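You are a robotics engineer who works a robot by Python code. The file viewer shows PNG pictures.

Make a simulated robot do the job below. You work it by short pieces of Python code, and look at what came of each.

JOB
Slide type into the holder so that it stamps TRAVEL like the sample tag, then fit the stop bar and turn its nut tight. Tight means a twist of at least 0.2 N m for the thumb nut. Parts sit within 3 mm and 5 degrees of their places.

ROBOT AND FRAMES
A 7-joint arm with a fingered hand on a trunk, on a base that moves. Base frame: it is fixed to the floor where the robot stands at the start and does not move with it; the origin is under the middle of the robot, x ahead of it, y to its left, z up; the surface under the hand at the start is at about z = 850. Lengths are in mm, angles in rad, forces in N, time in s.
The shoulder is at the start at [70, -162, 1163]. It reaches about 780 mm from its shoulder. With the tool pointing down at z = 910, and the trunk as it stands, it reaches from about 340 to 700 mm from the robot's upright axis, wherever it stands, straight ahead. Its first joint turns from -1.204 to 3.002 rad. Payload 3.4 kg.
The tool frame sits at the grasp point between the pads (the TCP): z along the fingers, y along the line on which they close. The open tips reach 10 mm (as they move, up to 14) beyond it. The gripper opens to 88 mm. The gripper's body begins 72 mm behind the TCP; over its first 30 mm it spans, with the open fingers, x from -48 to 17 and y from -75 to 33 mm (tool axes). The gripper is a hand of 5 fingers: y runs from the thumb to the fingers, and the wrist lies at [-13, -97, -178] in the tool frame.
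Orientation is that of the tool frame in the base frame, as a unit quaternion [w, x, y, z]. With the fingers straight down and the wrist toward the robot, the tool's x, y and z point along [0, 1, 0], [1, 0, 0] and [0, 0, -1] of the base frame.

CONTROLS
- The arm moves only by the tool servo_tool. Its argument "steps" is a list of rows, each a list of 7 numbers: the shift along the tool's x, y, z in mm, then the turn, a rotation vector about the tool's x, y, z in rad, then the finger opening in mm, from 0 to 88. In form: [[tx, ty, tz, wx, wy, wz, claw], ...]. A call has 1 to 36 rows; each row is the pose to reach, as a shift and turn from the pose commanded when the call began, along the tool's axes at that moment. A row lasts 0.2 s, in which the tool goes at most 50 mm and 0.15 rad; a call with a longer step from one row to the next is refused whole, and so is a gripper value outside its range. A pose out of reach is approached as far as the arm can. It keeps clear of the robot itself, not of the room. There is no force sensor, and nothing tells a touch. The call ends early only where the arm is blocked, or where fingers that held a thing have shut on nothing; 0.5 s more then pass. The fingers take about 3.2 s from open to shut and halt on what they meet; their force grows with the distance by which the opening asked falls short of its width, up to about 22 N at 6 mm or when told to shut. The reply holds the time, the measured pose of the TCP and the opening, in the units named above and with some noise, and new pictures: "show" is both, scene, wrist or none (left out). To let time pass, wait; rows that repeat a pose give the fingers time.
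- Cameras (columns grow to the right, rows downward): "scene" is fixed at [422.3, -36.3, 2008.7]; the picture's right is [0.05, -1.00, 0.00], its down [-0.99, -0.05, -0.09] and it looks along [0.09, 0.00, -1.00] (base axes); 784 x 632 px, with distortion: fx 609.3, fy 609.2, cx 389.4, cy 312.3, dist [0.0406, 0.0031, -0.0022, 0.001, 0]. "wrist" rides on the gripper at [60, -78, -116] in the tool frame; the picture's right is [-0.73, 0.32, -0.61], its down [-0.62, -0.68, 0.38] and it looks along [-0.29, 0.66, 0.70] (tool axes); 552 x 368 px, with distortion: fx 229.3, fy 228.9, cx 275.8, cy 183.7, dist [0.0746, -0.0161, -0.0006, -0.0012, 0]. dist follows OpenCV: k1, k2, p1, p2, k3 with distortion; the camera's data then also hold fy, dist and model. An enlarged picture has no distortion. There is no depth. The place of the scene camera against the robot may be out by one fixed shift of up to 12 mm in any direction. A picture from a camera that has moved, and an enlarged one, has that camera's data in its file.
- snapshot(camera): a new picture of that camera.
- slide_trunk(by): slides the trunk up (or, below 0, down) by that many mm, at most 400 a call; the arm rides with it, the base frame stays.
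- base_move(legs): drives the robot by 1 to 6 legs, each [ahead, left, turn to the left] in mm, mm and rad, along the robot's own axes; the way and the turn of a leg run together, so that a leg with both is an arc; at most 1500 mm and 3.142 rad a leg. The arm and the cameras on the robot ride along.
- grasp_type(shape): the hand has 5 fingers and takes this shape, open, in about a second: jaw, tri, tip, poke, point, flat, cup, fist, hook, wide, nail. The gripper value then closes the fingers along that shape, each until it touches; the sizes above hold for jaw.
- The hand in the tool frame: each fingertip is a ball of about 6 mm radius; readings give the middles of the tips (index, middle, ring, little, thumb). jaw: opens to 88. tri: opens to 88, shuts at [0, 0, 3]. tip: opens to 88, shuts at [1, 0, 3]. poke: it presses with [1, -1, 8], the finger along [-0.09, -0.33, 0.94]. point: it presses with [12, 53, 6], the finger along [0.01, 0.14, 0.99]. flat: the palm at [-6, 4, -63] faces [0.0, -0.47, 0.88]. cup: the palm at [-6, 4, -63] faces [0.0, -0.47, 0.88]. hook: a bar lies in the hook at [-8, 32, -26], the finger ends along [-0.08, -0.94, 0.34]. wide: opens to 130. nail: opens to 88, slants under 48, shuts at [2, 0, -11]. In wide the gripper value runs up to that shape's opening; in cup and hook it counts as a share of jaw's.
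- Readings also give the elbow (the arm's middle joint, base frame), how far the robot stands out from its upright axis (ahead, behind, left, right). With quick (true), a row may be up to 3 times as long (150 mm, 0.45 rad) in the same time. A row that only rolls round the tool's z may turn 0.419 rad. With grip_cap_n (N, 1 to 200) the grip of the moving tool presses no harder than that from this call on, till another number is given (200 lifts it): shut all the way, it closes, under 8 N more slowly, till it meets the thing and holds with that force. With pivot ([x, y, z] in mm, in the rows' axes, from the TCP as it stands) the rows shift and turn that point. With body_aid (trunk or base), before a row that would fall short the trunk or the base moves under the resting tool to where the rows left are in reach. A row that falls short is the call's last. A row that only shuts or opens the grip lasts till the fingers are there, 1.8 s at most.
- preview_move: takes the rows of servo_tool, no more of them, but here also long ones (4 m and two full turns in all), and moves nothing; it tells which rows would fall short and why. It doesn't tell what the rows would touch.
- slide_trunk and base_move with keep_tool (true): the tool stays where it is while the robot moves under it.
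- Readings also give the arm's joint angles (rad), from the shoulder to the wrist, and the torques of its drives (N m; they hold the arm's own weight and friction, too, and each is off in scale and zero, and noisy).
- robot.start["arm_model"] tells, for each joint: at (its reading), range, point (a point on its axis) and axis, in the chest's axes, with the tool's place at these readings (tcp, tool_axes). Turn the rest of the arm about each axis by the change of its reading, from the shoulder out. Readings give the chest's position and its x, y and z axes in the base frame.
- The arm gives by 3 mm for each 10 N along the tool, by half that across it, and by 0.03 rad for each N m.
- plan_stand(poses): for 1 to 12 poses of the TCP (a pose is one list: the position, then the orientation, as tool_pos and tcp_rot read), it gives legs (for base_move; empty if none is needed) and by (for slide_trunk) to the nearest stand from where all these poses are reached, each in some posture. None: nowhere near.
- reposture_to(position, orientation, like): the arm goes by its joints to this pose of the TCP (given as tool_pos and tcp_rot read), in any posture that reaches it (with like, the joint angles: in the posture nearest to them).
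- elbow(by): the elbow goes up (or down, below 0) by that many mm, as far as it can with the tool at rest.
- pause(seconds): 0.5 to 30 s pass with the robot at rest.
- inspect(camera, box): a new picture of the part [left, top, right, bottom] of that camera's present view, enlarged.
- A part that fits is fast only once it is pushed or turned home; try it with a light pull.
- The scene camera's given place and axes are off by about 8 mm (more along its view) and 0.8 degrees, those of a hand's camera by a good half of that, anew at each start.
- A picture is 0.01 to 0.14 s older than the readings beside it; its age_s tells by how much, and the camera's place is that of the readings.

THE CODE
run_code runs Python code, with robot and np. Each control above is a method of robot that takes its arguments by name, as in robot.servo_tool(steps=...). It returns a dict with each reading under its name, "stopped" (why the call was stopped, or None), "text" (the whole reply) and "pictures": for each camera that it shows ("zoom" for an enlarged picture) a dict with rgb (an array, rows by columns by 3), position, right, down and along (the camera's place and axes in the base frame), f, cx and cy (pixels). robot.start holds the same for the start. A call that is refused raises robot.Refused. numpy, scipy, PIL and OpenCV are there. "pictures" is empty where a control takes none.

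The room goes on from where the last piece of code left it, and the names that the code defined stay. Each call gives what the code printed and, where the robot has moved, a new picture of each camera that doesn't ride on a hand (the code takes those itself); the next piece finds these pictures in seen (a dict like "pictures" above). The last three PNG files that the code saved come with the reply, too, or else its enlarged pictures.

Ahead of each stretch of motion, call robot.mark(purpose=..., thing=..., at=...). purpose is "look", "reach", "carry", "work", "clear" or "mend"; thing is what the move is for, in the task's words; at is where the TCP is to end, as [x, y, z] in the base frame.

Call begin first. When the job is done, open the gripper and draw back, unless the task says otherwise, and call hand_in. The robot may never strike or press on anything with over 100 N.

Request:
begin()

```text
The code runs in /workdir/runs/start0.
time: 0.0
tool_pos: [577.9, -266.6, 1137.8]
tcp_rot: [0.0, 0.707, 0.707, -0.001]
opening: 87.7
shape: jaw
fingertips: [[5.5, 48.6, 1.8], [-9.3, 50.0, 2.9], [-23.2, 50.3, 0.3], [-36.2, 47.8, -16.6], [-0.4, -49.3, 1.2]]
joint angles: [1.826, 0.974, -1.386, 1.592, -1.801, 1.428, -2.531]
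joint torques: [12.54, -3.34, 5.43, -1.56, -0.25, -0.43, 0.09]
elbow: [256.0, -404.1, 1217.9]
trunk travel left (down, up): [-649.0, 291.0]
robot x, y, heading: [-0.1, -0.4, -0.004]
stands out: [642.0, 261.0, 261.0, 472.0]
chest position: [13.6, -3.0, 1164.7]
chest axes: [[0.9999, 0.0, -0.0121], [0.0, 1.0, 0.002], [0.0121, -0.002, 0.9999]]
at 0 s; pictures: scene
```

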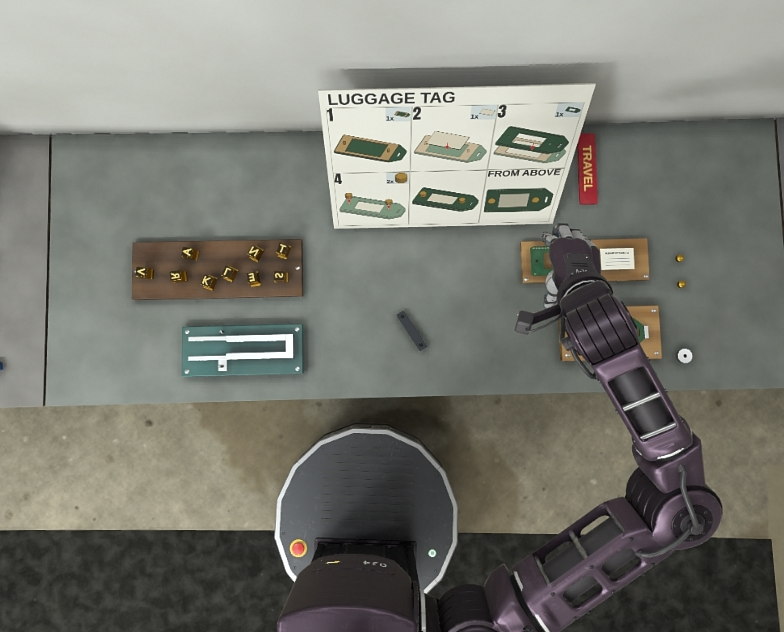

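```python
from PIL import Image
import json
print({k:(v if k not in('pictures',) else None) for k,v in robot.start.items()})
def zoom(box,name,cam='scene'):
    r=robot.inspect(camera=cam,box=box)
    p=r['pictures']['zoom']
    Image.fromarray(p['rgb']).save(name)
    return p
p1=zoom([125,225,315,315],'z1.png')
p2=zoom([170,305,315,390],'z2.png')
p3=zoom([560,120,640,220],'z3.png')
print({k:v for k,v in p1.items() if k!='rgb'}, p1['rgb'].shape)
```

```text
{'stopped': None, 'text': 'time: 0.0\ntool_pos: [577.9, -266.6, 1137.8]\ntcp_rot: [0.0, 0.707, 0.707, -0.001]\nopening: 87.7\nshape: jaw\nfingertips: [[5.5, 48.6, 1.8], [-9.3, 50.0, 2.9], [-23.2, 50.3, 0.3], [-36.2, 47.8, -16.6], [-0.4, -49.3, 1.2]]\njoint angles: [1.826, 0.974, -1.386, 1.592, -1.801, 1.428, -2.531]\njoint torques: [12.54, -3.34, 5.43, -1.56, -0.25, -0.43, 0.09]\nelbow: [256.0, -404.1, 1217.9]\ntrunk travel left (down, up): [-649.0, 291.0]\nrobot x, y, heading: [-0.1, -0.4, -0.004]\nstands out: [642.0, 261.0, 261.0, 472.0]\nchest position: [13.6, -3.0, 1164.7]\nchest axes: [[0.9999, 0.0, -0.0121], [0.0, 1.0, 0.002], [0.0121, -0.002, 0.9999]]', 'time': 0.0, 'tool_pos': [577.9, -266.6, 1137.8], 'tcp_rot': [0.0, 0.707, 0.707, -0.001], 'opening': 87.7, 'shape': 'jaw', 'fingertips': [[5.5, 48.6, 1.8], [-9.3, 50.0, 2.9], [-23.2, 50.3, 0.3], [-36.2, 47.8, -16.6], [-0.4, -49.3, 1.2]], 'joint angles': [1.826, 0.974, -1.386, 1.592, -1.801, 1.428, -2.531], 'joint torques': [12.54, -3.34, 5.43, -1.56, -0.25, -0.43, 0.09], 'elbow': [256.0, -404.1, 1217.9], 'trunk travel left (down, up)': [-649.0, 291.0], 'robot x, y, heading': [-0.1, -0.4, -0.004], 'stands out': [642.0, 261.0, 261.0, 472.0], 'chest position': [13.6, -3.0, 1164.7], 'chest axes': [[0.9999, 0.0, -0.0121], [0.0, 1.0, 0.002], [0.0121, -0.002, 0.9999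]], 'pictures': None, 'arm_model': {'at': [1.82527, 0.97442, -1.38562, 1.59104, -1.80031, 1.42681, -2.53003], 'range': [[-1.15192, 2.96706], [-0.40143, 2.56563], [-2.56563, 2.56563], [0.03491, 2.51327], [-2.86234, 2.86234], [-1.41372, 1.41372], [-3.00197, 3.00197]], 'point': [[56.0, -92.8, -0.6], [56.0, -159.3, -0.4], [106.2, -236.0, 13.4], [244.4, -399.1, 56.9], [320.8, -374.8, 93.8], [449.5, -273.7, 162.6], [483.6, -273.9, 119.5]], 'axis': [[0.0, -1.0, 0.002], [0.2634, -0.0019, -0.9647], [0.5418, -0.8271, 0.1496], [-0.4058, -0.1015, 0.9083], [0.7249, 0.5694, 0.3875], [-0.4496, 0.8174, -0.36], [0.6204, -0.0042, -0.7843]], 'slides': [False, False, False, False, False, False, False], 'tcp': [550.5, -262.0, -13.0], 'tool_axes': [[0.0008, 1.0, -0.0046], [0.9997, -0.0007, 0.0235], [0.0235, -0.0047, -0.9997]]}}
{'position': array([ 422.3,  -36.3, 2008.7]), 'right': array([ 0.0526, -0.9986,  0.    ]), 'down': array([-0.9946, -0.0523, -0.0897]), 'along': array([ 0.0895,  0.0047, -0.996 ]), 'f': 2534.4, 'cx': 1092.8, 'cy': 493.2, 'age_s': 0.107} (636, 784, 3)
at 0 s; pictures: z1.png, z2.png, z3.png
```

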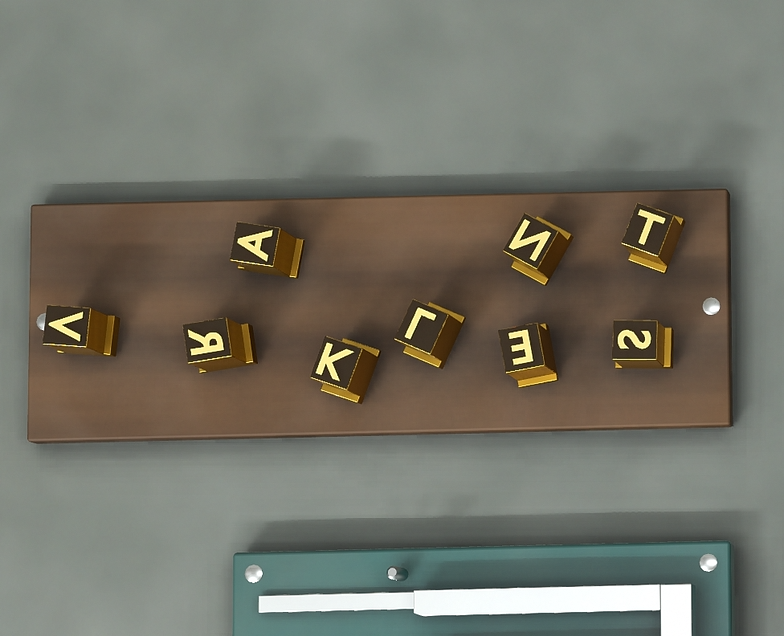

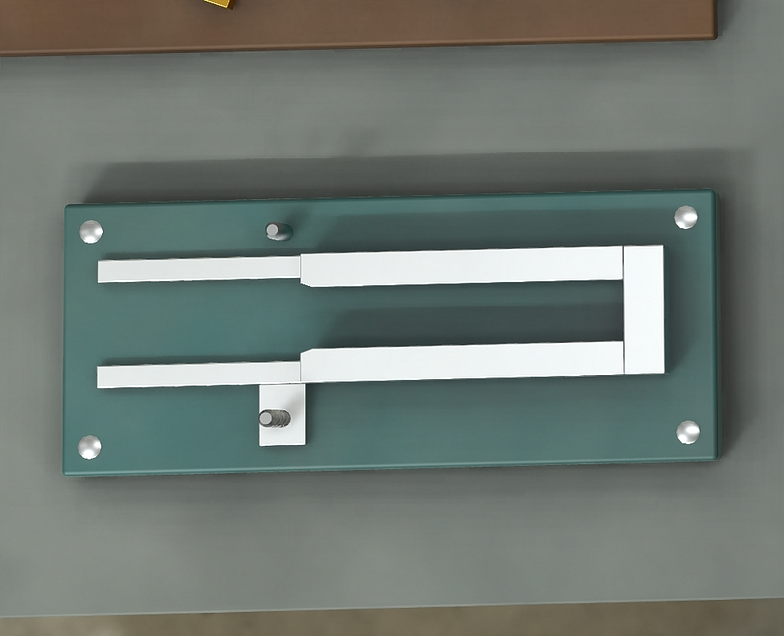

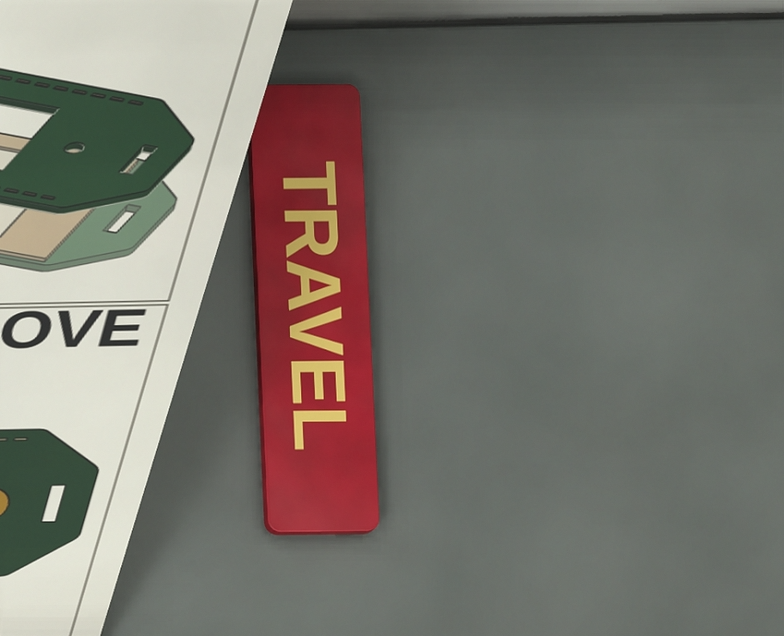

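```python
p4=zoom([385,300,440,360],'z1.png')
p5=zoom([620,230,720,380],'z2.png')
p6=zoom([500,220,700,380],'z3.png')
print({k:v for k,v in p4.items() if k!='rgb'})
```

```text
{'position': array([ 422.3,  -36.3, 2008.7]), 'right': array([ 0.0526, -0.9986,  0.    ]), 'down': array([-0.9946, -0.0523, -0.0897]), 'along': array([ 0.0895,  0.0047, -0.996 ]), 'f': 6459.4, 'cx': 147.1, 'cy': 130.4, 'age_s': 0.107}
at 0 s; pictures: z1.png, z2.png, z3.png
```

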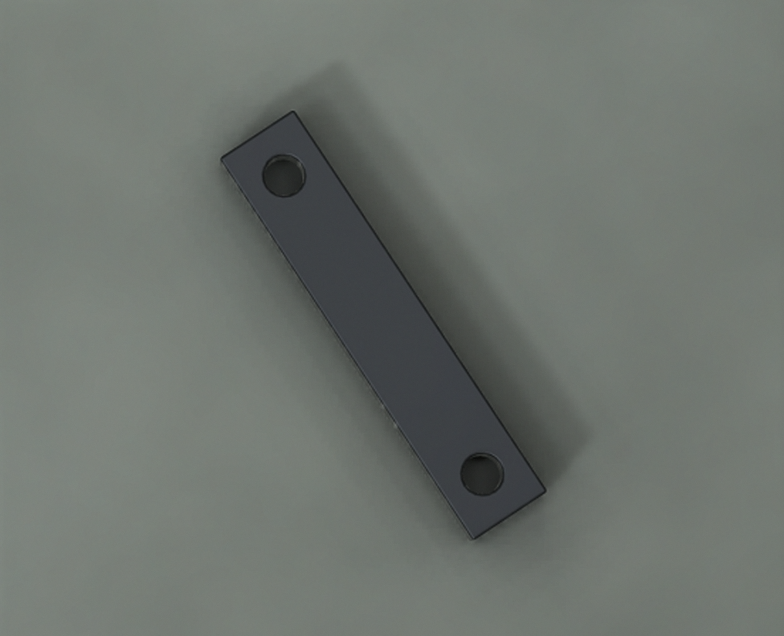

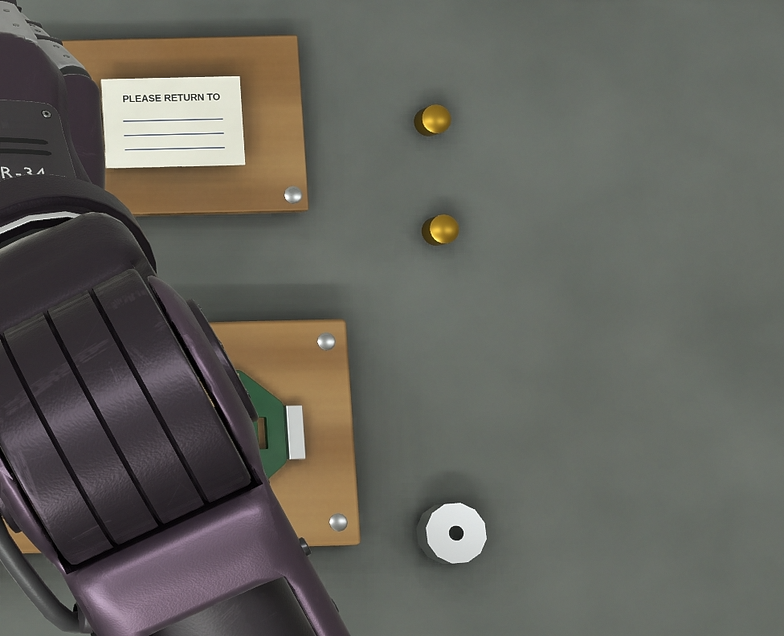

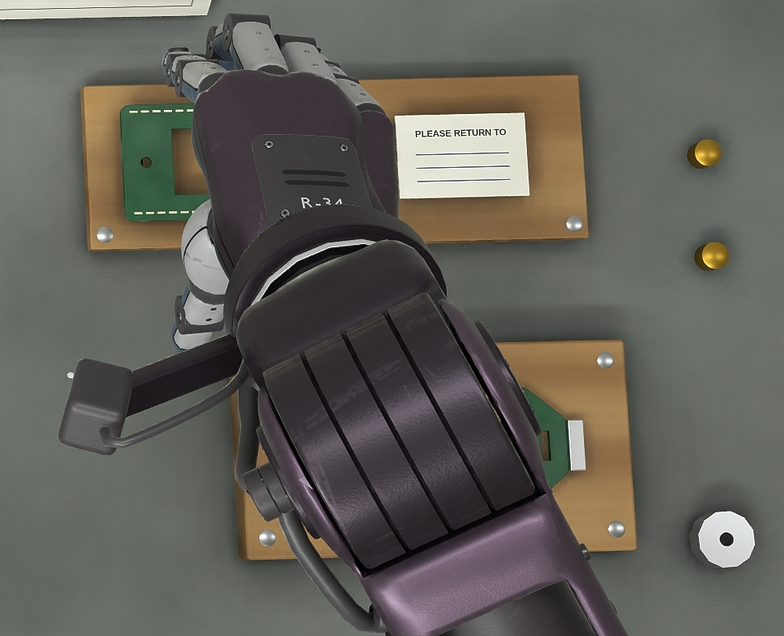

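```python
p7=zoom([128,238,208,298],'z1.png')
p8=zoom([188,238,248,298],'z2.png')
p9=zoom([238,236,302,294],'z3.png')
print({k:v for k,v in p9.items() if k!='rgb'})
```

```text
{'position': array([ 422.3,  -36.3, 2008.7]), 'right': array([ 0.0526, -0.9986,  0.    ]), 'down': array([-0.9946, -0.0523, -0.0897]), 'along': array([ 0.0895,  0.0047, -0.996 ]), 'f': 6692.7, 'cx': 1700.9, 'cy': 835.8, 'age_s': 0.107}
at 0 s; pictures: z1.png, z2.png, z3.png
```

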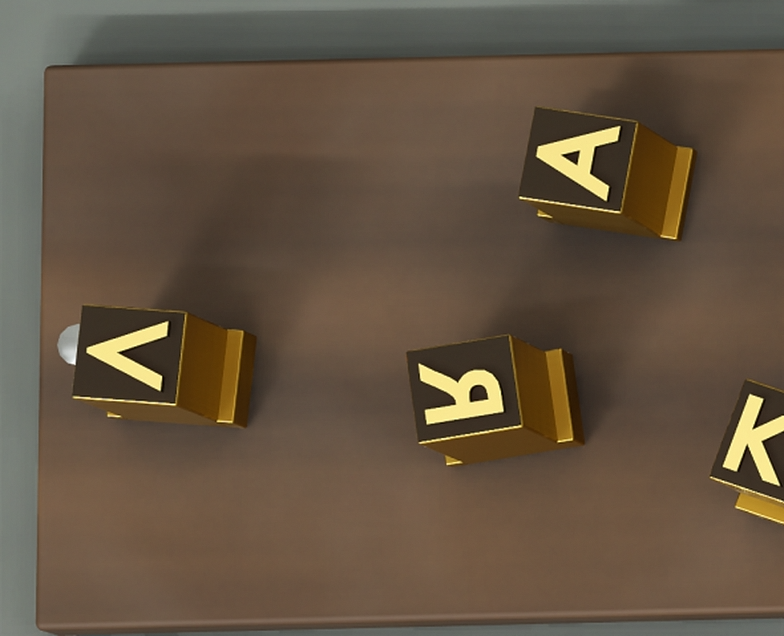

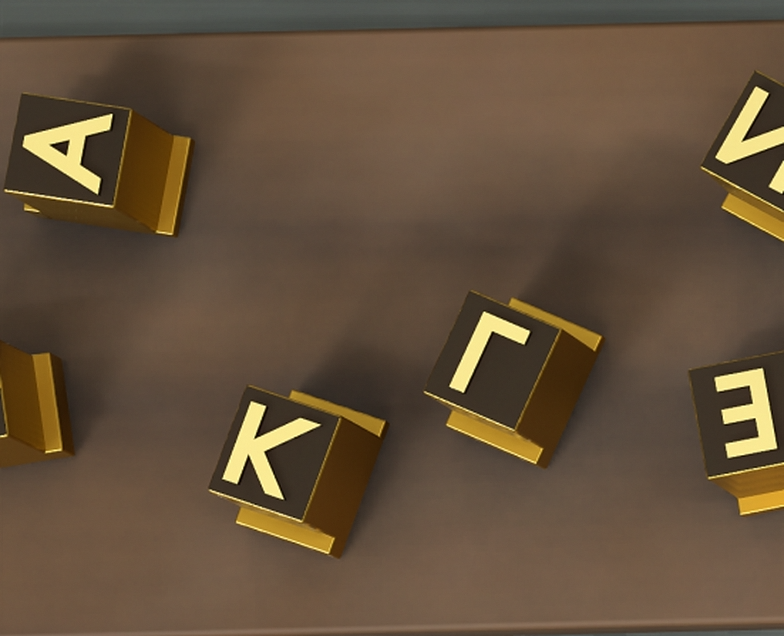

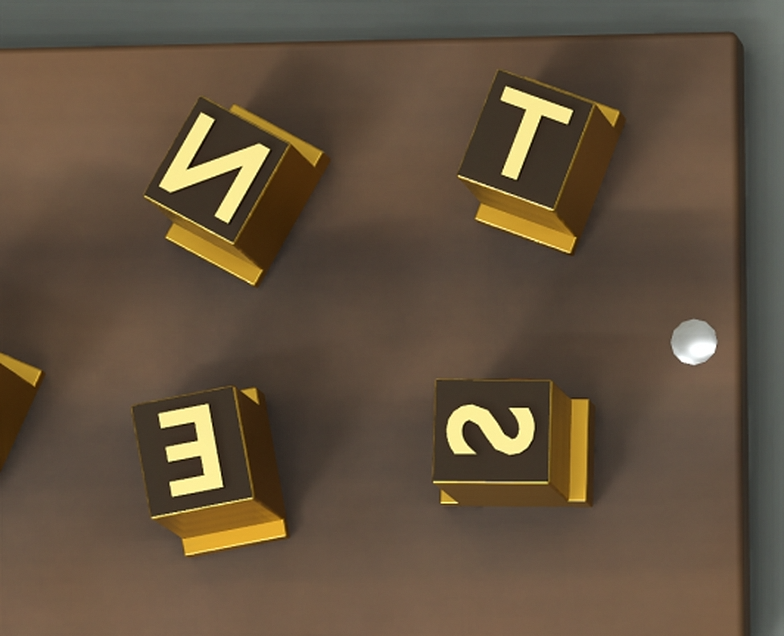

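```python
p10=zoom([178,320,244,380],'z1.png')
p11=zoom([244,315,310,380],'z2.png')
p12=zoom([665,338,705,373],'z3.png')
for p in (p7,p8,p9,p10,p11,p12): print({k:v for k,v in p.items() if k in('f','cx','cy')})
```

```text
{'f': 6040.9, 'cx': 2575.2, 'cy': 753.5}
{'f': 6468.1, 'cx': 2205.7, 'cy': 785.5}
{'f': 6692.7, 'cx': 1700.9, 'cy': 835.8}
{'f': 6476.8, 'cx': 2283.0, 'cy': -83.1}
{'f': 5963.8, 'cx': 1491.1, 'cy': -26.8}
{'f': 9734.8, 'cx': -4279.3, 'cy': -370.2}
at 0 s; pictures: z1.png, z2.png, z3.png
```

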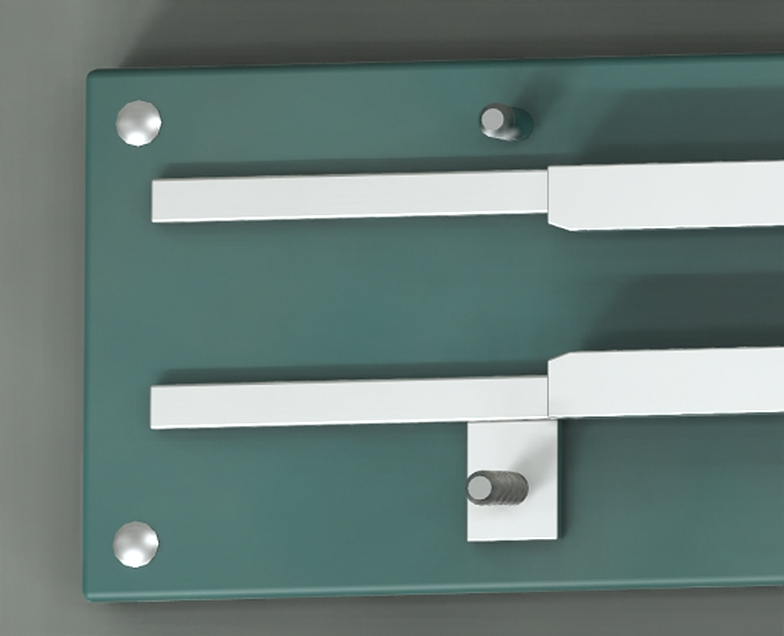

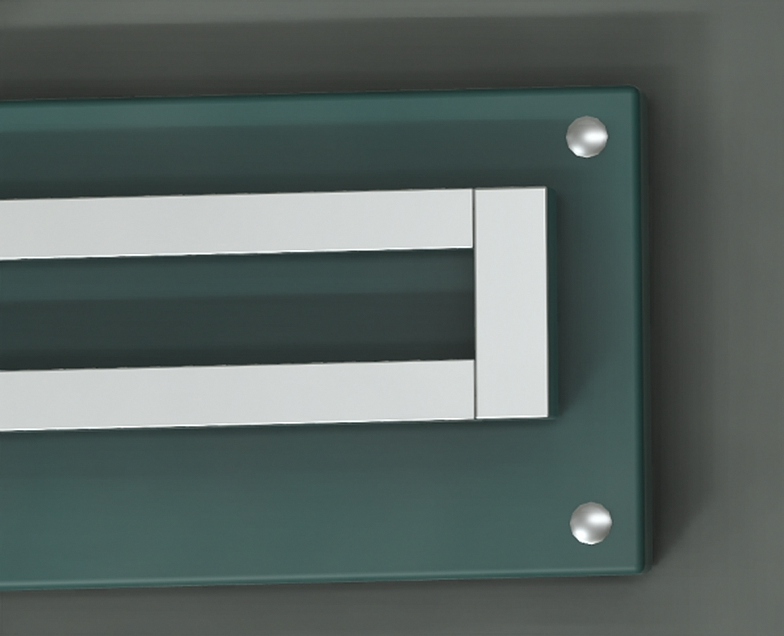

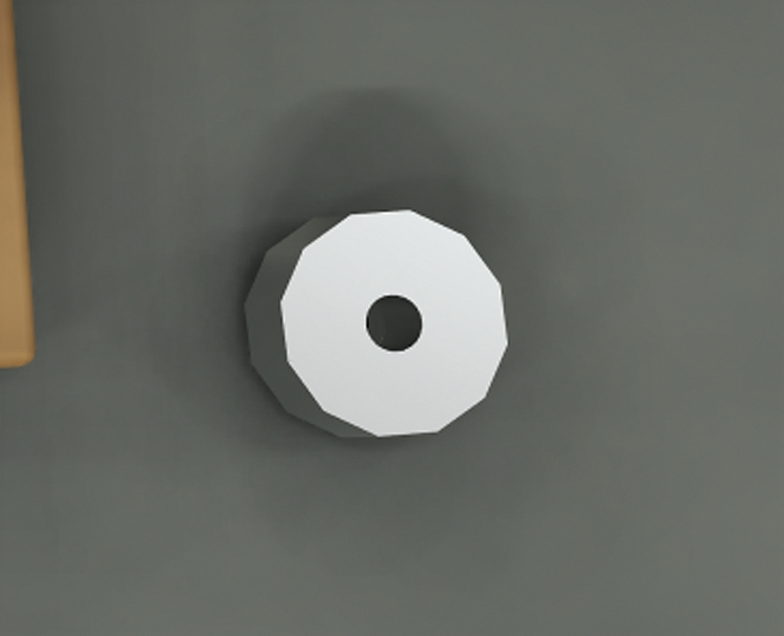

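```python
r=robot.snapshot(camera='wrist')
w0=r['pictures']['wrist']
Image.fromarray(w0['rgb']).resize((1104,736),Image.LANCZOS).save('w.png')
print({k:v for k,v in w0.items() if k!='rgb'})
print(r['text'])
r=robot.snapshot(camera='scene')
s0=r['pictures']['scene']
print({k:v for k,v in s0.items() if k!='rgb'})
```

```text
{'position': array([ 500.2, -207.1, 1254.9]), 'right': array([ 0.322 , -0.7255,  0.6082]), 'down': array([-0.683 , -0.623 , -0.3815]), 'along': array([ 0.6556, -0.2925, -0.6962]), 'f': 229.3, 'cx': 275.8, 'cy': 183.7, 'fy': 228.9, 'dist': array([ 0.0746, -0.0161, -0.0006, -0.0012,  0.    ]), 'model': 'radial', 'age_s': 0.103}
taken
{'position': array([ 422.3,  -36.3, 2008.7]), 'right': array([ 0.0526, -0.9986,  0.    ]), 'down': array([-0.9946, -0.0523, -0.0897]), 'along': array([ 0.0895,  0.0047, -0.996 ]), 'f': 609.3, 'cx': 389.4, 'cy': 312.3, 'fy': 609.2, 'dist': array([ 0.0406,  0.0031, -0.0022,  0.001 ,  0.    ]), 'model': 'radial', 'age_s': 0.107}
at 0 s; pictures: w.png
```

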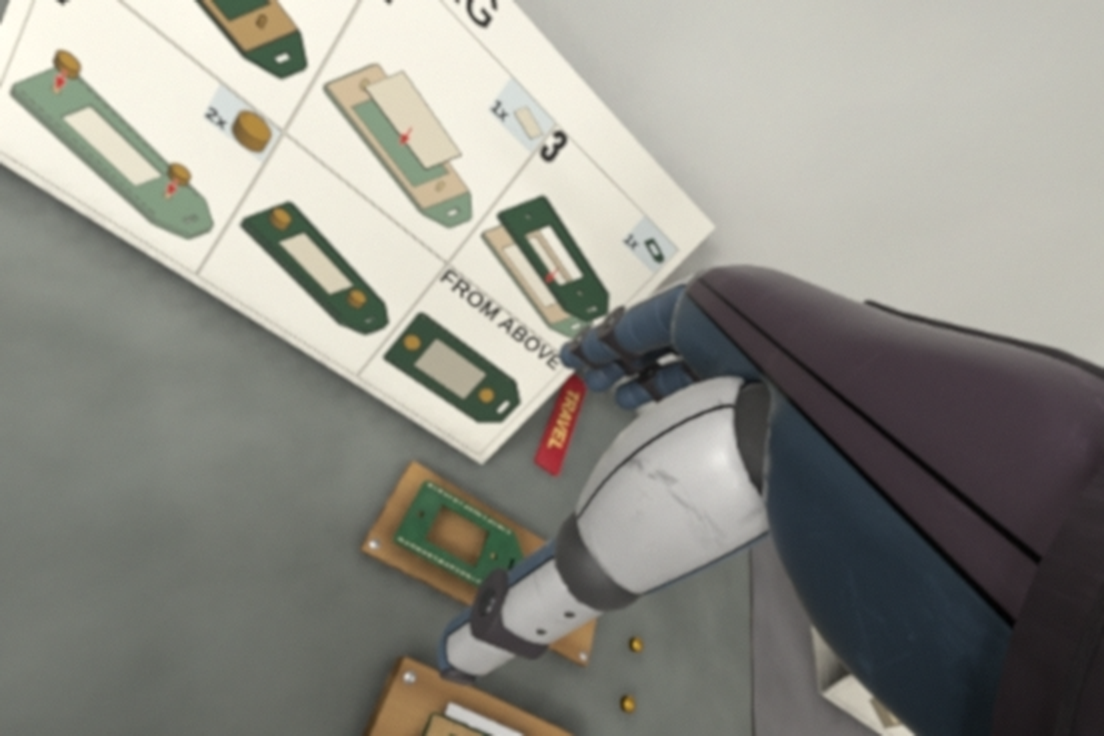

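```python
import cv2
from scipy.spatial.transform import Rotation as Rot
np.set_printoptions(precision=2,suppress=True,linewidth=160)
def camR(p):
    R=np.array([p['right'],p['down'],p['along']],float).T
    u,s,vt=np.linalg.svd(R); return u@vt
def Kof(p): return np.array([[p['f'],0,p['cx']],[0,p.get('fy',p['f']),p['cy']],[0,0,1.]])
def ray(p,uv):
    uv=np.array(uv,float).reshape(-1,1,2)
    d=p.get('dist',None)
    n=cv2.undistortPoints(uv,Kof(p),np.array(d,float) if d is not None else None).reshape(-1,2)
    v=np.c_[n,np.ones(len(n))]@camR(p).T
    return v/np.linalg.norm(v,axis=1,keepdims=True)
def bp(p,uv,z):
    v=ray(p,uv); o=np.array(p['position'],float)
    t=(z-o[2])/v[:,2]
    return np.squeeze(o+v*t[:,None])
def proj(p,X):
    X=np.array(X,float).reshape(-1,3)
    c=(X-np.array(p['position']))@camR(p)
    d=p.get('dist',None)
    uv,_=cv2.projectPoints(c,np.zeros(3),np.zeros(3),Kof(p),np.array(d,float) if d is not None else None)
    return np.squeeze(uv.reshape(-1,2))
tops={'A':(p7,[(535,107),(637,122),(622,211),(519,197)]),
'V':(p7,[(82,305),(186,312),(177,404),(73,397)]),
'R':(p7,[(407,351),(510,335),(523,426),(419,443)]),
'L':(p8,[(470,291),(561,329),(516,430),(424,392)]),
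'K':(p8,[(247,386),(341,417),(303,521),(209,489)]),
'N':(p9,[(200,96),(290,144),(235,243),(145,196)]),
'T':(p9,[(498,70),(595,104),(555,210),(458,176)]),
'E':(p9,[(132,406),(234,386),(253,498),(151,518)]),
'S':(p9,[(436,380),(552,380),(549,482),(433,482)])}
for k,(p,c) in tops.items():
    X=bp(p,c,885)
    e=np.roll(X,-1,0)-X
    print(k,X.mean(0),np.linalg.norm(e,axis=1),np.degrees(np.arctan2(e[:,1],e[:,0])))
print('rails',bp(p10,[(152,181),(152,222),(151,386),(151,429),(548,170),(548,213),(548,376),(548,418)],865))
print('lips',bp(p10,[(548,166),(548,223),(571,231),(571,352),(548,361),(548,417)],868))
print('pins',bp(p10,[(492,118),(479,488)],880),bp(p10,[(516,124),(511,487)],862))
print('end',bp(p11,[(474,188),(474,247),(475,360),(476,418),(547,186),(548,417)],868))
print('bar',bp(p4,[(293,111),(221,159),(474,539),(546,490),(284,175),(482,474)],858))
print('nut',bp(p12,[(394,323),(281,302),(508,344),(366,323),(422,323)],862))
print('plate',bp(p10,[(86,70),(83,600)],858),bp(p11,[(640,86),(645,573)],858))
```

```text
A [615.82 350.7  885.  ] [19.53 17.15 19.66 17.36] [-95.43 175.18  85.21  -5.24]
V [574.34 431.84 885.  ] [19.65 17.49 19.62 17.49] [-90.87 179.5   89.14  -0.41]
R [571.17 368.4  885.  ] [19.5  17.51 19.68 17.66] [ -78.03 -167.23  102.42   12.18]
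L [582.3 273.1 885. ] [17.49 19.39 17.63 19.47] [-109.67  160.32   70.58  -20.08]
K [563.92 309.96 885.  ] [17.51 19.39 17.55 19.23] [-105.25  164.43   74.24  -15.68]
N [623.66 226.97 885.  ] [17.56 19.29 17.45 19.45] [-115.14  155.12   65.4   -24.56]
T [631.54 174.83 885.  ] [17.62 19.41 17.59 19.41] [-106.46  163.35   73.57  -16.58]
E [575.1 227.7 885. ] [17.56 19.49 17.54 19.49] [ -75.74 -166.36  104.24   13.72]
S [581.36 177.18 885.  ] [19.68 17.46 19.65 17.46] [ -86.99 -177.77   93.01    2.32]
rails [[458.56 342.57 865.  ]
 [451.34 341.97 865.  ]
 [422.53 339.78 865.  ]
 [415.   339.16 865.  ]
 [464.17 272.86 865.  ]
 [456.59 272.28 865.  ]
 [427.96 270.08 865.  ]
 [420.6  269.51 865.  ]]
lips [[464.76 272.1  868.  ]
 [454.75 271.33 868.  ]
 [453.56 267.18 868.  ]
 [432.35 265.56 868.  ]
 [430.56 269.48 868.  ]
 [420.78 268.73 868.  ]]
pins [[472.16 279.26 880.  ]
 [407.91 276.54 880.  ]] [[472.12 279.96 862.  ]
 [408.15 275.9  862.  ]]
end [[473.39 161.35 868.  ]
 [462.12 160.59 868.  ]
 [440.6  158.93 868.  ]
 [429.59 157.99 868.  ]
 [474.5  147.42 868.  ]
 [430.51 144.29 868.  ]]
bar [[ 530.6   -56.74  858.  ]
 [ 521.31  -44.32  858.  ]
 [ 455.94  -92.75  858.  ]
 [ 465.31 -105.13  858.  ]
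 [ 519.04  -55.72  858.  ]
 [ 467.55  -93.62  858.  ]]
nut [[ 472.57 -583.61  862.  ]
 [ 474.34 -570.32  862.  ]
 [ 470.81 -597.01  862.  ]
 [ 472.4  -580.32  862.  ]
 [ 472.74 -586.9   862.  ]]
plate [[477.87 358.24 858.  ]
 [384.29 350.99 858.  ]] [[495.22 132.36 858.  ]
 [401.75 125.28 858.  ]]
at 0 s; pictures: none, as the robot has not moved
```

```python
from scipy.optimize import least_squares
AM=robot.start['arm_model']
q0=np.array(AM['at']); RNG=np.array(AM['range']); PT=np.array(AM['point']); AX=np.array(AM['axis']); AX/=np.linalg.norm(AX,axis=1,keepdims=True)
TCP0=np.array(AM['tcp']); TA0=np.array(AM['tool_axes']).T
def rod(a,t):
    K=np.array([[0,-a[2],a[1]],[a[2],0,-a[0]],[-a[1],a[0],0]]); return np.eye(3)+np.sin(t)*K+(1-np.cos(t))*K@K
def fk(q,jac=False):
    R=np.eye(3); t=np.zeros(3); ps=[]; axs=[]
    for i in range(7):
        ps.append(R@PT[i]+t); axs.append(R@AX[i])
        Ri=rod(AX[i],q[i]-q0[i]); ti=PT[i]-Ri@PT[i]
        t=R@ti+t; R=R@Ri
    p=R@TCP0+t; Rt=R@TA0
    if jac:
        ps=np.array(ps); axs=np.array(axs)
        J=np.vstack([np.cross(axs,p-ps).T,axs.T*200])
        return p,Rt,J,ps
    return p,Rt
def Rz(a): return rod(np.array([0,0,1.]),a)
def Rdown(psi_deg):
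    return Rz(np.radians(psi_deg))@np.array([[0,1,0],[1,0,0],[0,0,-1.]])
MID=RNG.mean(1); HALF=(RNG[:,1]-RNG[:,0])/2
def ik(p,R,q,it=60):
    q=q.copy()
    for k in range(it):
        pc,Rc,J,ps=fk(q,True)
        e=np.r_[p-pc,200*Rot.from_matrix(R@Rc.T).as_rotvec()]
        u=(q-MID)/HALF
        W=np.diag(np.clip(1-np.abs(u)**8,0.02,1))
        Ji=W@J.T@np.linalg.inv(J@W@J.T+25*np.eye(6))
        dq=Ji@e
        if k<it-8: dq+=(np.eye(7)-Ji@J)@(-0.15*u**5/HALF)
        m=np.abs(dq).max()
        if m>0.3: dq*=0.3/m
        q=np.clip(q+dq,RNG[:,0],RNG[:,1])
        if m<2e-3 and np.linalg.norm(e)<0.5: break
    pc,Rc=fk(q)
    e=np.r_[p-pc,200*Rot.from_matrix(R@Rc.T).as_rotvec()]
    return q,np.linalg.norm(e)
def tochest(P,R,st):
    x,y,h,tr=st
    Rb=Rz(h); c=np.array([x,y,0])+Rb@np.array([13.6,-3,1164.7+tr])
    return Rb.T@(np.array(P,float)-c),Rb.T@R
def margin(q): return np.minimum(q-RNG[:,0],RNG[:,1]-q)
print(np.linalg.norm(PT[3]-PT[1]),np.linalg.norm(PT[5]-PT[3]),TA0.T@(PT[5]-TCP0))
def yawrange(P,st):
    q,e=ik(*tochest(P,Rdown(20),st),q0,150)
    if e>1: return None
    out=[]
    for s in(-1,1):
        qq=q.copy(); a=20
        while abs(a)<220:
            q2,e=ik(*tochest(P,Rdown(a+s*10),st),qq,30)
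            if e>1.5 or np.abs(q2-qq).max()>0.9: break
            a+=s*10; qq=q2
        out.append(a)
    return out
import time
t=time.time()
for st in [(0,400,0,0),(0,400,0,100),(40,450,0,100),(40,450,0,200),(40,350,0.5,100),(40,300,1.0,100),(40,300,1.0,0),(40,300,1.0,180),(40,200,1.0,100),(40,400,1.0,100)]:
    print(st,[yawrange(P,st) for P in ([582,273,880],[574,432,880],[631,175,880],[440,300,880],[450,170,880],[408,276,880])])
print(time.time()-t)
```

```text
310.29323228198194 262.6093296134012 [ -12.59  -96.83 -177.87]
(0, 400, 0, 0) [[-90, 30], [-70, 50], [-90, 20], [-220, 60], [-130, 40], [-220, 60]]
(0, 400, 0, 100) [[-90, 30], [-60, 50], None, [-220, 60], [-220, 40], [20, 70]]
(40, 450, 0, 100) [[-110, 30], [-90, 50], None, [10, 60], [-220, 40], [10, 60]]
(40, 450, 0, 200) [[-100, 70], [-70, 70], None, [20, 80], [0, 70], [20, 80]]
(40, 350, 0.5, 100) [[-150, 50], [-100, 70], [-130, 30], None, None, None]
(40, 300, 1.0, 100) [[20, 120], [-220, 70], [-150, 100], None, None, None]
(40, 300, 1.0, 0) [[-220, 150], [-10, 70], [-160, 130], None, None, None]
(40, 300, 1.0, 180) [[20, 120], None, [-10, 20], None, None, None]
(40, 200, 1.0, 100) [[-220, 70], [-90, 80], [-140, 100], None, None, None]
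(40, 400, 1.0, 100) [[-100, 130], None, [-150, 90], None, None, None]
5.509015083312988
at 0 s; pictures: none, as the robot has not moved
```

```python
from scipy.optimize import brentq
S=PT[1]; Wp=PT[5]; WT=TA0.T@(Wp-TCP0)
def wrap(a): return (a+np.pi)%(2*np.pi)-np.pi
def pk1(w,u,v):
    u=u-w*(w@u); v=v-w*(w@v); return np.arctan2(w@np.cross(u,v),u@v)
def dec3(R,a,b,c):
    v=R@c; ab=a@b
    al=(ab*(b@c)-a@v)/(ab*ab-1); be=(ab*(a@v)-b@c)/(ab*ab-1)
    n=np.cross(a,b); g=(1-al*al-be*be-2*al*be*ab)/(n@n)
    if g<0: return []
    out=[]
    for s in(1,-1):
        z=al*a+be*b+s*np.sqrt(g)*n
        t2=pk1(b,c,z); t1=pk1(a,z,v)
        R3=(rod(a,t1)@rod(b,t2)).T@R
        t3=pk1(c,b,R3@b); out.append(np.array([t1,t2,t3]))
    return out
def w4(q4): return PT[3]+rod(AX[3],q4-q0[3])@(Wp-PT[3])
Q4=np.linspace(RNG[3,0],RNG[3,1],200); D4=np.array([np.linalg.norm(w4(x)-S) for x in Q4]); i0=D4.argmax(); print(D4.max(),Q4[i0],D4[-1])
SW=np.radians(np.arange(-60,181,6))
def ikall(p,R):
    # returns q per swivel (0 = elbow down, + = elbow outwards/up), same branch as at start
    w=p+R@WT; d=np.linalg.norm(w-S)
    out=np.full((len(SW),7),np.nan)
    if d>D4.max()-3 or d<D4[-1]: return out
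    q4=np.interp(-d,-D4[i0:],Q4[i0:])
    u0=(w4(q4)-S)/d; e0=PT[3]-S; e0-=u0*(u0@e0); e0/=np.linalg.norm(e0)
    u=(w-S)/d; dn=np.array([0,0,-1.]); dn-=u*(u@dn); dn/=np.linalg.norm(dn)
    side=np.cross(dn,u)
    for i,s in enumerate(SW):
        e=np.cos(s)*dn+np.sin(s)*side
        Rs=np.c_[u,e,np.cross(u,e)]@np.c_[u0,e0,np.cross(u0,e0)].T
        A=[MID[:3]+wrap(t+q0[:3]-MID[:3]) for t in dec3(Rs,*AX[:3])]
        Rw=(Rs@rod(AX[3],q4-q0[3])).T@R@TA0.T
        B=[wrap(t+q0[4:]) for t in dec3(Rw,*AX[4:])]
        B=[b for b in B if b[1]>0]
        if not A or not B: continue
        a=max(A,key=lambda a:np.minimum(a-RNG[:3,0],RNG[:3,1]-a).min())
        out[i]=np.r_[a,q4,B[0]]
    return out
def best(P,R,st):
    Q=ikall(*tochest(P,R,st))
    if np.isnan(Q).all(): return -9,None,None
    m=np.minimum(Q-RNG[:,0],RNG[:,1]-Q).min(1); m[np.isnan(m)]=-9
    i=m.argmax(); return m[i],np.degrees(SW[i]),Q[i]
print(best([577.9,-266.6,1137.8],Rdown(0),(0,0,0,0)))
for st in [(40,450,0,100),(40,380,0.3,150)]:
  for P in ([440,300,880],[600,350,880]):
    print(st,P)
    for a in range(-240,121,30):
        print(a,best(P,Rdown(a),st))
```

```text
572.9014647911353 0.19681291457286432 234.82907941988907
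(np.float64(0.3627936301376202), np.float64(108.0), array([ 2.31,  0.87, -2.2 ,  1.52, -1.46,  1.02, -2.54]))
(40, 450, 0, 100) [440, 300, 880]
-240 (np.float64(0.5026356706319342), np.float64(114.00000000000001), array([ 1.39,  0.8 , -2.06,  1.56, -0.9 ,  0.91,  1.39]))
-210 (np.float64(0.2615428818083916), np.float64(119.99999999999999), array([ 1.46,  0.61, -2.19,  1.43, -0.86,  1.15,  0.98]))
-180 (np.float64(0.15738086317375055), np.float64(132.0), array([ 1.56,  0.4 , -2.41,  1.39, -0.84,  1.23,  0.61]))
-150 (np.float64(0.09700053809496767), np.float64(132.0), array([ 1.58,  0.3 , -2.42,  1.47, -1.09,  1.32,  0.38]))
-120 (np.float64(0.07549925902231402), np.float64(132.0), array([ 1.6 ,  0.25, -2.44,  1.63, -1.38,  1.34,  0.21]))
-90 (np.float64(0.06380502867369531), np.float64(132.0), array([ 1.62,  0.24, -2.47,  1.83, -1.74,  1.35,  0.06]))
-60 (np.float64(0.03917937311855324), np.float64(132.0), array([ 1.62,  0.3 , -2.51,  2.03, -2.15,  1.37, -0.13]))
-30 (np.float64(0.01987770834325575), np.float64(-24.000000000000004), array([-0.12, -0.32,  0.04,  2.16,  2.61,  1.39, -2.87]))
0 (np.float64(-0.06624587630910517), np.float64(96.00000000000001), array([ 0.98,  0.96, -1.75,  2.2 , -2.93,  1.22, -1.54]))
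30 (np.float64(0.28558142016464716), np.float64(72.0), array([ 0.27,  0.94, -0.79,  2.13, -2.58,  0.97, -2.68]))
60 (np.float64(0.3219978866341564), np.float64(59.99999999999999), array([ 0.18,  0.8 , -0.5 ,  1.96, -2.05,  1.09,  2.66]))
90 (np.float64(0.7059261444461193), np.float64(102.0), array([ 1.13,  0.99, -1.72,  1.76, -1.28,  0.71,  2.03]))
120 (np.float64(0.5026356706319342), np.float64(114.00000000000001), array([ 1.39,  0.8 , -2.06,  1.56, -0.9 ,  0.91,  1.39]))
(40, 450, 0, 100) [600, 350, 880]
-240 (-9, None, None)
-210 (-9, None, None)
-180 (-9, None, None)
-150 (-9, None, None)
-120 (-9, None, None)
-90 (np.float64(0.05579328337424316), np.float64(138.0), array([ 1.46, -0.07, -2.48,  0.84, -1.42,  1.36, -0.63]))
-60 (np.float64(0.17119005015386923), np.float64(132.0), array([ 1.53,  0.09, -2.39,  1.24, -1.86,  1.21, -0.73]))
-30 (np.float64(0.2997520820610622), np.float64(119.99999999999999), array([ 1.48,  0.32, -2.23,  1.48, -2.32,  1.11, -1.03]))
0 (np.float64(0.3379438947457585), np.float64(119.99999999999999), array([ 1.48,  0.47, -2.23,  1.56, -2.52,  0.79, -1.39]))
30 (np.float64(0.6028342091546772), np.float64(108.0), array([ 1.33,  0.62, -1.96,  1.47, -2.26,  0.49, -2.33]))
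60 (np.float64(0.572672802233221), np.float64(108.0), array([ 1.31,  0.59, -1.92,  1.24, -1.14,  0.48,  2.43]))
90 (np.float64(0.5008822554121175), np.float64(114.00000000000001), array([ 1.32,  0.41, -2.  ,  0.83, -0.6 ,  0.91,  1.53]))
120 (-9, None, None)
(40, 380, 0.3, 150) [440, 300, 880]
-240 (np.float64(0.6429364518825822), np.float64(114.00000000000001), array([ 1.13,  1.01, -1.92,  1.65, -1.04,  0.71,  1.52]))
-210 (np.float64(0.43573760271150386), np.float64(119.99999999999999), array([ 1.29,  0.83, -2.13,  1.51, -0.93,  0.96,  1.09]))
-180 (np.float64(0.2791646470736082), np.float64(126.0), array([ 1.39,  0.64, -2.29,  1.45, -0.97,  1.12,  0.78]))
-150 (np.float64(0.1676461400828173), np.float64(126.0), array([ 1.4 ,  0.53, -2.32,  1.49, -1.19,  1.25,  0.56]))
-120 (np.float64(0.10692872656570174), np.float64(132.0), array([ 1.47,  0.4 , -2.46,  1.61, -1.39,  1.24,  0.37]))
-90 (np.float64(0.06625756212496325), np.float64(132.0), array([ 1.48,  0.36, -2.5 ,  1.78, -1.73,  1.29,  0.25]))
-60 (np.float64(0.02155298997080335), np.float64(132.0), array([ 1.47,  0.38, -2.54,  1.96, -2.13,  1.37,  0.09]))
-30 (np.float64(0.09702683324638889), np.float64(-24.000000000000004), array([-0.24, -0.3 ,  0.12,  2.1 ,  2.52,  1.27, -2.57]))
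0 (np.float64(-0.13910150430656776), np.float64(-6.000000000000001), array([-0.31, -0.11,  0.14,  2.16,  3.  ,  1.21, -3.02]))
30 (np.float64(0.08044389446873312), np.float64(18.0), array([-0.31,  0.16,  0.13,  2.12, -2.78,  1.21,  2.89]))
60 (np.float64(0.31615057253265944), np.float64(48.00000000000001), array([-0.23,  0.58, -0.08,  2.  , -2.29,  1.1 ,  2.63]))
90 (np.float64(0.687679418955748), np.float64(96.00000000000001), array([ 0.48,  1.12, -1.14,  1.83, -1.62,  0.64,  2.26]))
120 (np.float64(0.6429364518825822), np.float64(114.00000000000001), array([ 1.13,  1.01, -1.92,  1.65, -1.04,  0.71,  1.52]))
(40, 380, 0.3, 150) [600, 350, 880]
-240 (np.float64(0.2232484950227569), np.float64(138.0), array([ 1.24,  0.38, -2.34,  0.49, -0.17,  1.19,  0.97]))
-210 (-9, None, None)
-180 (-9, None, None)
-150 (-9, None, None)
-120 (-9, None, None)
-90 (np.float64(0.09297293058111622), np.float64(138.0), array([ 1.37,  0.13, -2.47,  0.86, -1.41,  1.32, -0.47]))
-60 (np.float64(0.1593727271262626), np.float64(132.0), array([ 1.42,  0.27, -2.41,  1.24, -1.88,  1.21, -0.55]))
-30 (np.float64(0.24220972739477853), np.float64(119.99999999999999), array([ 1.35,  0.49, -2.22,  1.48, -2.39,  1.17, -0.83]))
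0 (np.float64(0.19125828491487917), np.float64(126.0), array([ 1.41,  0.6 , -2.33,  1.58, -2.67,  0.86, -1.07]))
30 (np.float64(0.31014852331272014), np.float64(78.0), array([ 0.66,  0.79, -1.12,  1.54, -2.55,  0.76, -2.48]))
60 (np.float64(0.41645332402721413), np.float64(48.00000000000001), array([ 0.43,  0.57, -0.47,  1.35, -2.12,  1.  ,  2.55]))
90 (np.float64(0.6983887057699016), np.float64(108.0), array([ 1.13,  0.71, -1.79,  1.03, -0.8 ,  0.72,  1.69]))
120 (np.float64(0.2232484950227569), np.float64(138.0), array([ 1.24,  0.38, -2.34,  0.49, -0.17,  1.19,  0.97]))
at 0 s; pictures: none, as the robot has not moved
```

```python
def rodv(a,t):
    K=np.array([[0,-a[2],a[1]],[a[2],0,-a[0]],[-a[1],a[0],0]]); t=t[:,None,None]
    return np.eye(3)+np.sin(t)*K+(1-np.cos(t))*(K@K)
def pk1v(w,u,v):
    u=u-np.multiply.outer(u@w,w); v=v-np.multiply.outer(v@w,w)
    return np.arctan2(np.cross(u,v)@w,(u*v).sum(-1))
def dec3v(R,a,b,c):
    v=R@c; ab=a@b
    al=(ab*(b@c)-v@a)/(ab*ab-1); be=(ab*(v@a)-b@c)/(ab*ab-1)
    n=np.cross(a,b); g=np.maximum((1-al*al-be*be-2*al*be*ab)/(n@n),0)
    out=[]
    for s in(1,-1):
        z=np.outer(al,a)+np.outer(be,b)+s*np.outer(np.sqrt(g),n)
        t2=pk1v(b,c,z); t1=pk1v(a,z,v)
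        R3=(rodv(a,t1)@rodv(b,t2)).transpose(0,2,1)@R
        out.append(np.c_[t1,t2,pk1v(c,b,R3@b)])
    return out
SW=np.radians(np.arange(20,161,3))
def ikall(p,R,br=1):
    w=p+R@WT; d=np.linalg.norm(w-S)
    if d>D4.max()-3 or d<D4[-1]: return np.full((len(SW),7),np.nan)
    q4=np.interp(-d,-D4[i0:],Q4[i0:])
    u0=(w4(q4)-S)/d; u0/=np.linalg.norm(u0); e0=PT[3]-S; e0-=u0*(u0@e0); e0/=np.linalg.norm(e0)
    u=(w-S)/d; dn=np.array([0,0,-1.]); dn-=u*(u@dn); dn/=np.linalg.norm(dn)
    side=np.cross(dn,u)
    e=np.outer(np.cos(SW),dn)+np.outer(np.sin(SW),side)
    Rs=np.stack([np.tile(u,(len(SW),1)),e,np.cross(u,e)],2)@np.c_[u0,e0,np.cross(u0,e0)].T
    A=[MID[:3]+wrap(t+q0[:3]-MID[:3]) for t in dec3v(Rs,*AX[:3])]
    a=np.where((A[0][:,1]<A[1][:,1])[:,None],A[0],A[1])
    Rw=(Rs@rod(AX[3],q4-q0[3])).transpose(0,2,1)@R@TA0.T
    B=[wrap(t+q0[4:]) for t in dec3v(Rw,*AX[4:])]
    b=np.where((B[0][:,1]*br>0)[:,None],B[0],B[1])
    return np.c_[a,np.full(len(SW),q4),b]
def best(P,R,st,br=1):
    Q=ikall(*tochest(P,R,st),br)
    if np.isnan(Q).all(): return -2,None,None
    M=np.minimum(Q-RNG[:,0],RNG[:,1]-Q); M[:,3]-=0.2
    m=M.min(1)
    i=m.argmax(); return m[i],np.degrees(SW[i]),Q[i]
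PA=[([631,175,880],-17),([571,368,880],-78),([616,351,880],-95),([574,432,880],-91),([575,228,880],14),([582,273,880],-20),
    ([440,305,880],4.5),([451,170,880],4.5),([440,305,880],-175.5),([448,205,880],-175.5),([500,330,910],-40),([510,300,910],-100),([520,330,910],-135)]
PB=[([631,175,880],-17),([571,368,880],102),([616,351,880],85),([574,432,880],89),([575,228,880],14),([582,273,880],-20),
    ([440,305,880],4.5),([451,170,880],4.5),([440,305,880],184.5),([449,188,880],184.5),([510,330,910],140)]
from scipy.optimize import differential_evolution
t=time.time()
for PP,br in((PA,1),(PB,-1)):
  for hb in (0.001,0.8):
    f=lambda st:-min(best(P,Rdown(a),st,br)[0] for P,a in PP)
    r=differential_evolution(f,[(-100,45),(100,650),(-hb,hb),(-100,250)],maxiter=14,popsize=8,seed=1,polish=False)
    print(br,r.x,-r.fun,np.array([best(P,Rdown(a),r.x,br)[0] for P,a in PP]))
print(time.time()-t)
```

```text
1 [ 44.57 575.73  -0.   155.33] 0.05569269543940214 [0.62 0.18 0.15 0.13 0.39 0.21 0.18 0.46 0.13 0.06 0.2  0.11 0.06]
1 [-19.67 531.11   0.67 181.46] 0.1451094902403418 [0.47 0.29 0.27 0.21 0.84 0.15 0.25 0.45 0.26 0.16 0.15 0.21 0.15]
-1 [ 43.96 301.48  -0.   107.38] 0.15395885342997118 [0.47 0.48 0.36 0.37 0.6  0.3  0.15 0.16 0.17 0.16 0.26]
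-1 [ 27.13 270.7    0.79 244.98] 0.3869762215322665 [0.68 0.58 0.45 0.61 0.78 0.4  0.43 0.47 0.44 0.39 0.49]
18.43744969367981
at 0 s; pictures: none, as the robot has not moved
```

```python
PB2=PB+[([408,277,890],a) for a in (20,90,180)]+[([631,175,950],-17),([582,273,930],-20),([440,305,930],4.5),([440,305,930],184.5)]
for hb in (0.45,0.65,0.9):
    f=lambda st:-min(best(P,Rdown(a),st,-1)[0] for P,a in PB2)
    r=differential_evolution(f,[(-60,30),(100,450),(0,hb),(50,250)],maxiter=14,popsize=8,seed=1,polish=False)
    print(r.x,-r.fun,np.array([best(P,Rdown(a),r.x,-1)[0] for P,a in PB2]),np.array([best(P,Rdown(a),r.x,-1)[1] for P,a in PB2]))
    print('bar',[round(best([493,-75,858],Rdown(126),(*r.x[:3],tr),-1)[0],2) for tr in (0,50,100,150,200)])
    m,sw,q1=best([631,175,960],Rdown(-17),r.x,-1); print(q1,sw)
    pa,pb=fk(q0)[0],fk(q1)[0]
    for s in np.linspace(0,1,9):
        p,R=fk(q0+(q1-q0)*s); u=(pb-pa)/np.linalg.norm(pb-pa); d=p-pa
        print('  ',p,round(np.linalg.norm(d-u*np.clip(d@u,0,np.linalg.norm(pb-pa)))),R[:,2])
def quat(R):
    x,y,z,w=Rot.from_matrix(R).as_quat(); return [float(w),float(x),float(y),float(z)]
print(robot.plan_stand(poses=[list(map(float,P))+quat(Rdown(a)) for P,a in PB])['text'])
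```

```text
[ 18.34 397.75   0.45 216.21] 0.1806999566793615 [0.84 0.46 0.18 0.62 0.9  0.5  0.39 0.53 0.31 0.19 0.34 0.32 0.64 0.36 0.7  0.42 0.21 0.27] [122.  98.  20.  80.  92. 125.  20.  38. 131. 131. 125.  20.  92. 128. 119. 122.  20. 128.]
bar [-2, -2, -2, -2, -2]
[ 1.07  1.22 -1.83  1.47  0.53 -0.73  1.73] 119.0
   [ 550.5 -262.   -13. ] 0 [ 0.02 -0.   -1.  ]
   [ 556.91 -197.35  -47.13] 73 [-0.02  0.61 -0.79]
   [ 572.51 -164.58  -54.5 ] 108 [ 0.14  0.95 -0.29]
   [ 602.32 -176.73  -64.58] 112 [0.54 0.83 0.16]
   [ 630.23 -227.1  -103.78] 117 [0.92 0.34 0.2 ]
   [ 633.33 -295.23 -176.28] 126 [ 0.97 -0.17 -0.17]
   [ 600.12 -361.35 -265.77] 114 [ 0.65 -0.39 -0.65]
   [ 533.87 -417.1  -351.78] 71 [ 0.23 -0.26 -0.94]
   [ 441.54 -463.8  -420.95] 0 [-0. -0. -1.]
[ 23.11 327.43   0.63 240.3 ] 0.25552750941904473 [0.75 0.5  0.3  0.58 0.87 0.45 0.46 0.51 0.39 0.29 0.42 0.35 0.61 0.46 0.62 0.37 0.26 0.37] [128.  83.  26.  62. 104. 128.  20.  41. 131. 134. 119.  20.  80. 128. 125. 128.  20. 128.]
bar [np.float64(-0.22), -2, -2, -2, -2]
[ 0.99  1.27 -1.87  1.54  0.43 -0.8   2.01] 125.00000000000001
   [ 550.5 -262.   -13. ] 0 [ 0.02 -0.   -1.  ]
   [ 557.68 -198.61  -52.76] 75 [-0.01  0.62 -0.79]
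   [ 572.91 -168.05  -67.23] 111 [ 0.18  0.95 -0.28]
   [ 599.81 -182.77  -86.59] 118 [0.59 0.79 0.14]
   [ 620.43 -234.35 -135.56] 125 [0.95 0.28 0.12]
   [ 612.46 -301.4  -214.4 ] 133 [ 0.93 -0.21 -0.29]
   [ 567.75 -365.94 -304.13] 119 [ 0.56 -0.37 -0.74]
   [ 491.81 -423.23 -385.05] 75 [ 0.16 -0.21 -0.96]
   [ 389.86 -476.65 -445.05] 0 [-0. -0. -1.]
[ 15.04 318.66   0.77 247.69] 0.26836996834690224 [0.8  0.48 0.27 0.59 0.9  0.49 0.47 0.55 0.42 0.28 0.43 0.38 0.65 0.52 0.69 0.4  0.27 0.4 ] [134.  83.  20.  65. 104. 134.  26. 140. 134. 131. 122.  35. 113. 134. 134. 131.  20. 131.]
bar [np.float64(-0.3), -2, -2, -2, -2]
[ 0.9   1.38 -1.87  1.52  0.39 -0.73  2.15] 134.0
   [ 550.5 -262.   -13. ] 0 [ 0.02 -0.   -1.  ]
   [ 556.54 -207.42  -60.14] 72 [-0.01  0.62 -0.79]
   [ 570.86 -185.9   -83.48] 105 [ 0.21  0.94 -0.29]
   [ 593.75 -209.19 -112.96] 116 [0.65 0.75 0.09]
   [ 604.74 -267.73 -170.2 ] 130 [0.97 0.23 0.02]
   [ 582.94 -339.48 -251.47] 140 [ 0.88 -0.25 -0.4 ]
   [ 524.54 -407.61 -336.37] 125 [ 0.46 -0.37 -0.8 ]
   [ 437.68 -469.78 -406.88] 79 [ 0.09 -0.18 -0.98]
   [ 326.52 -530.33 -452.44] 0 [-0. -0. -1.]
legs: [[150.0, 375.0, 0.0]]
by: 100.0
at 0 s; pictures: scene
```

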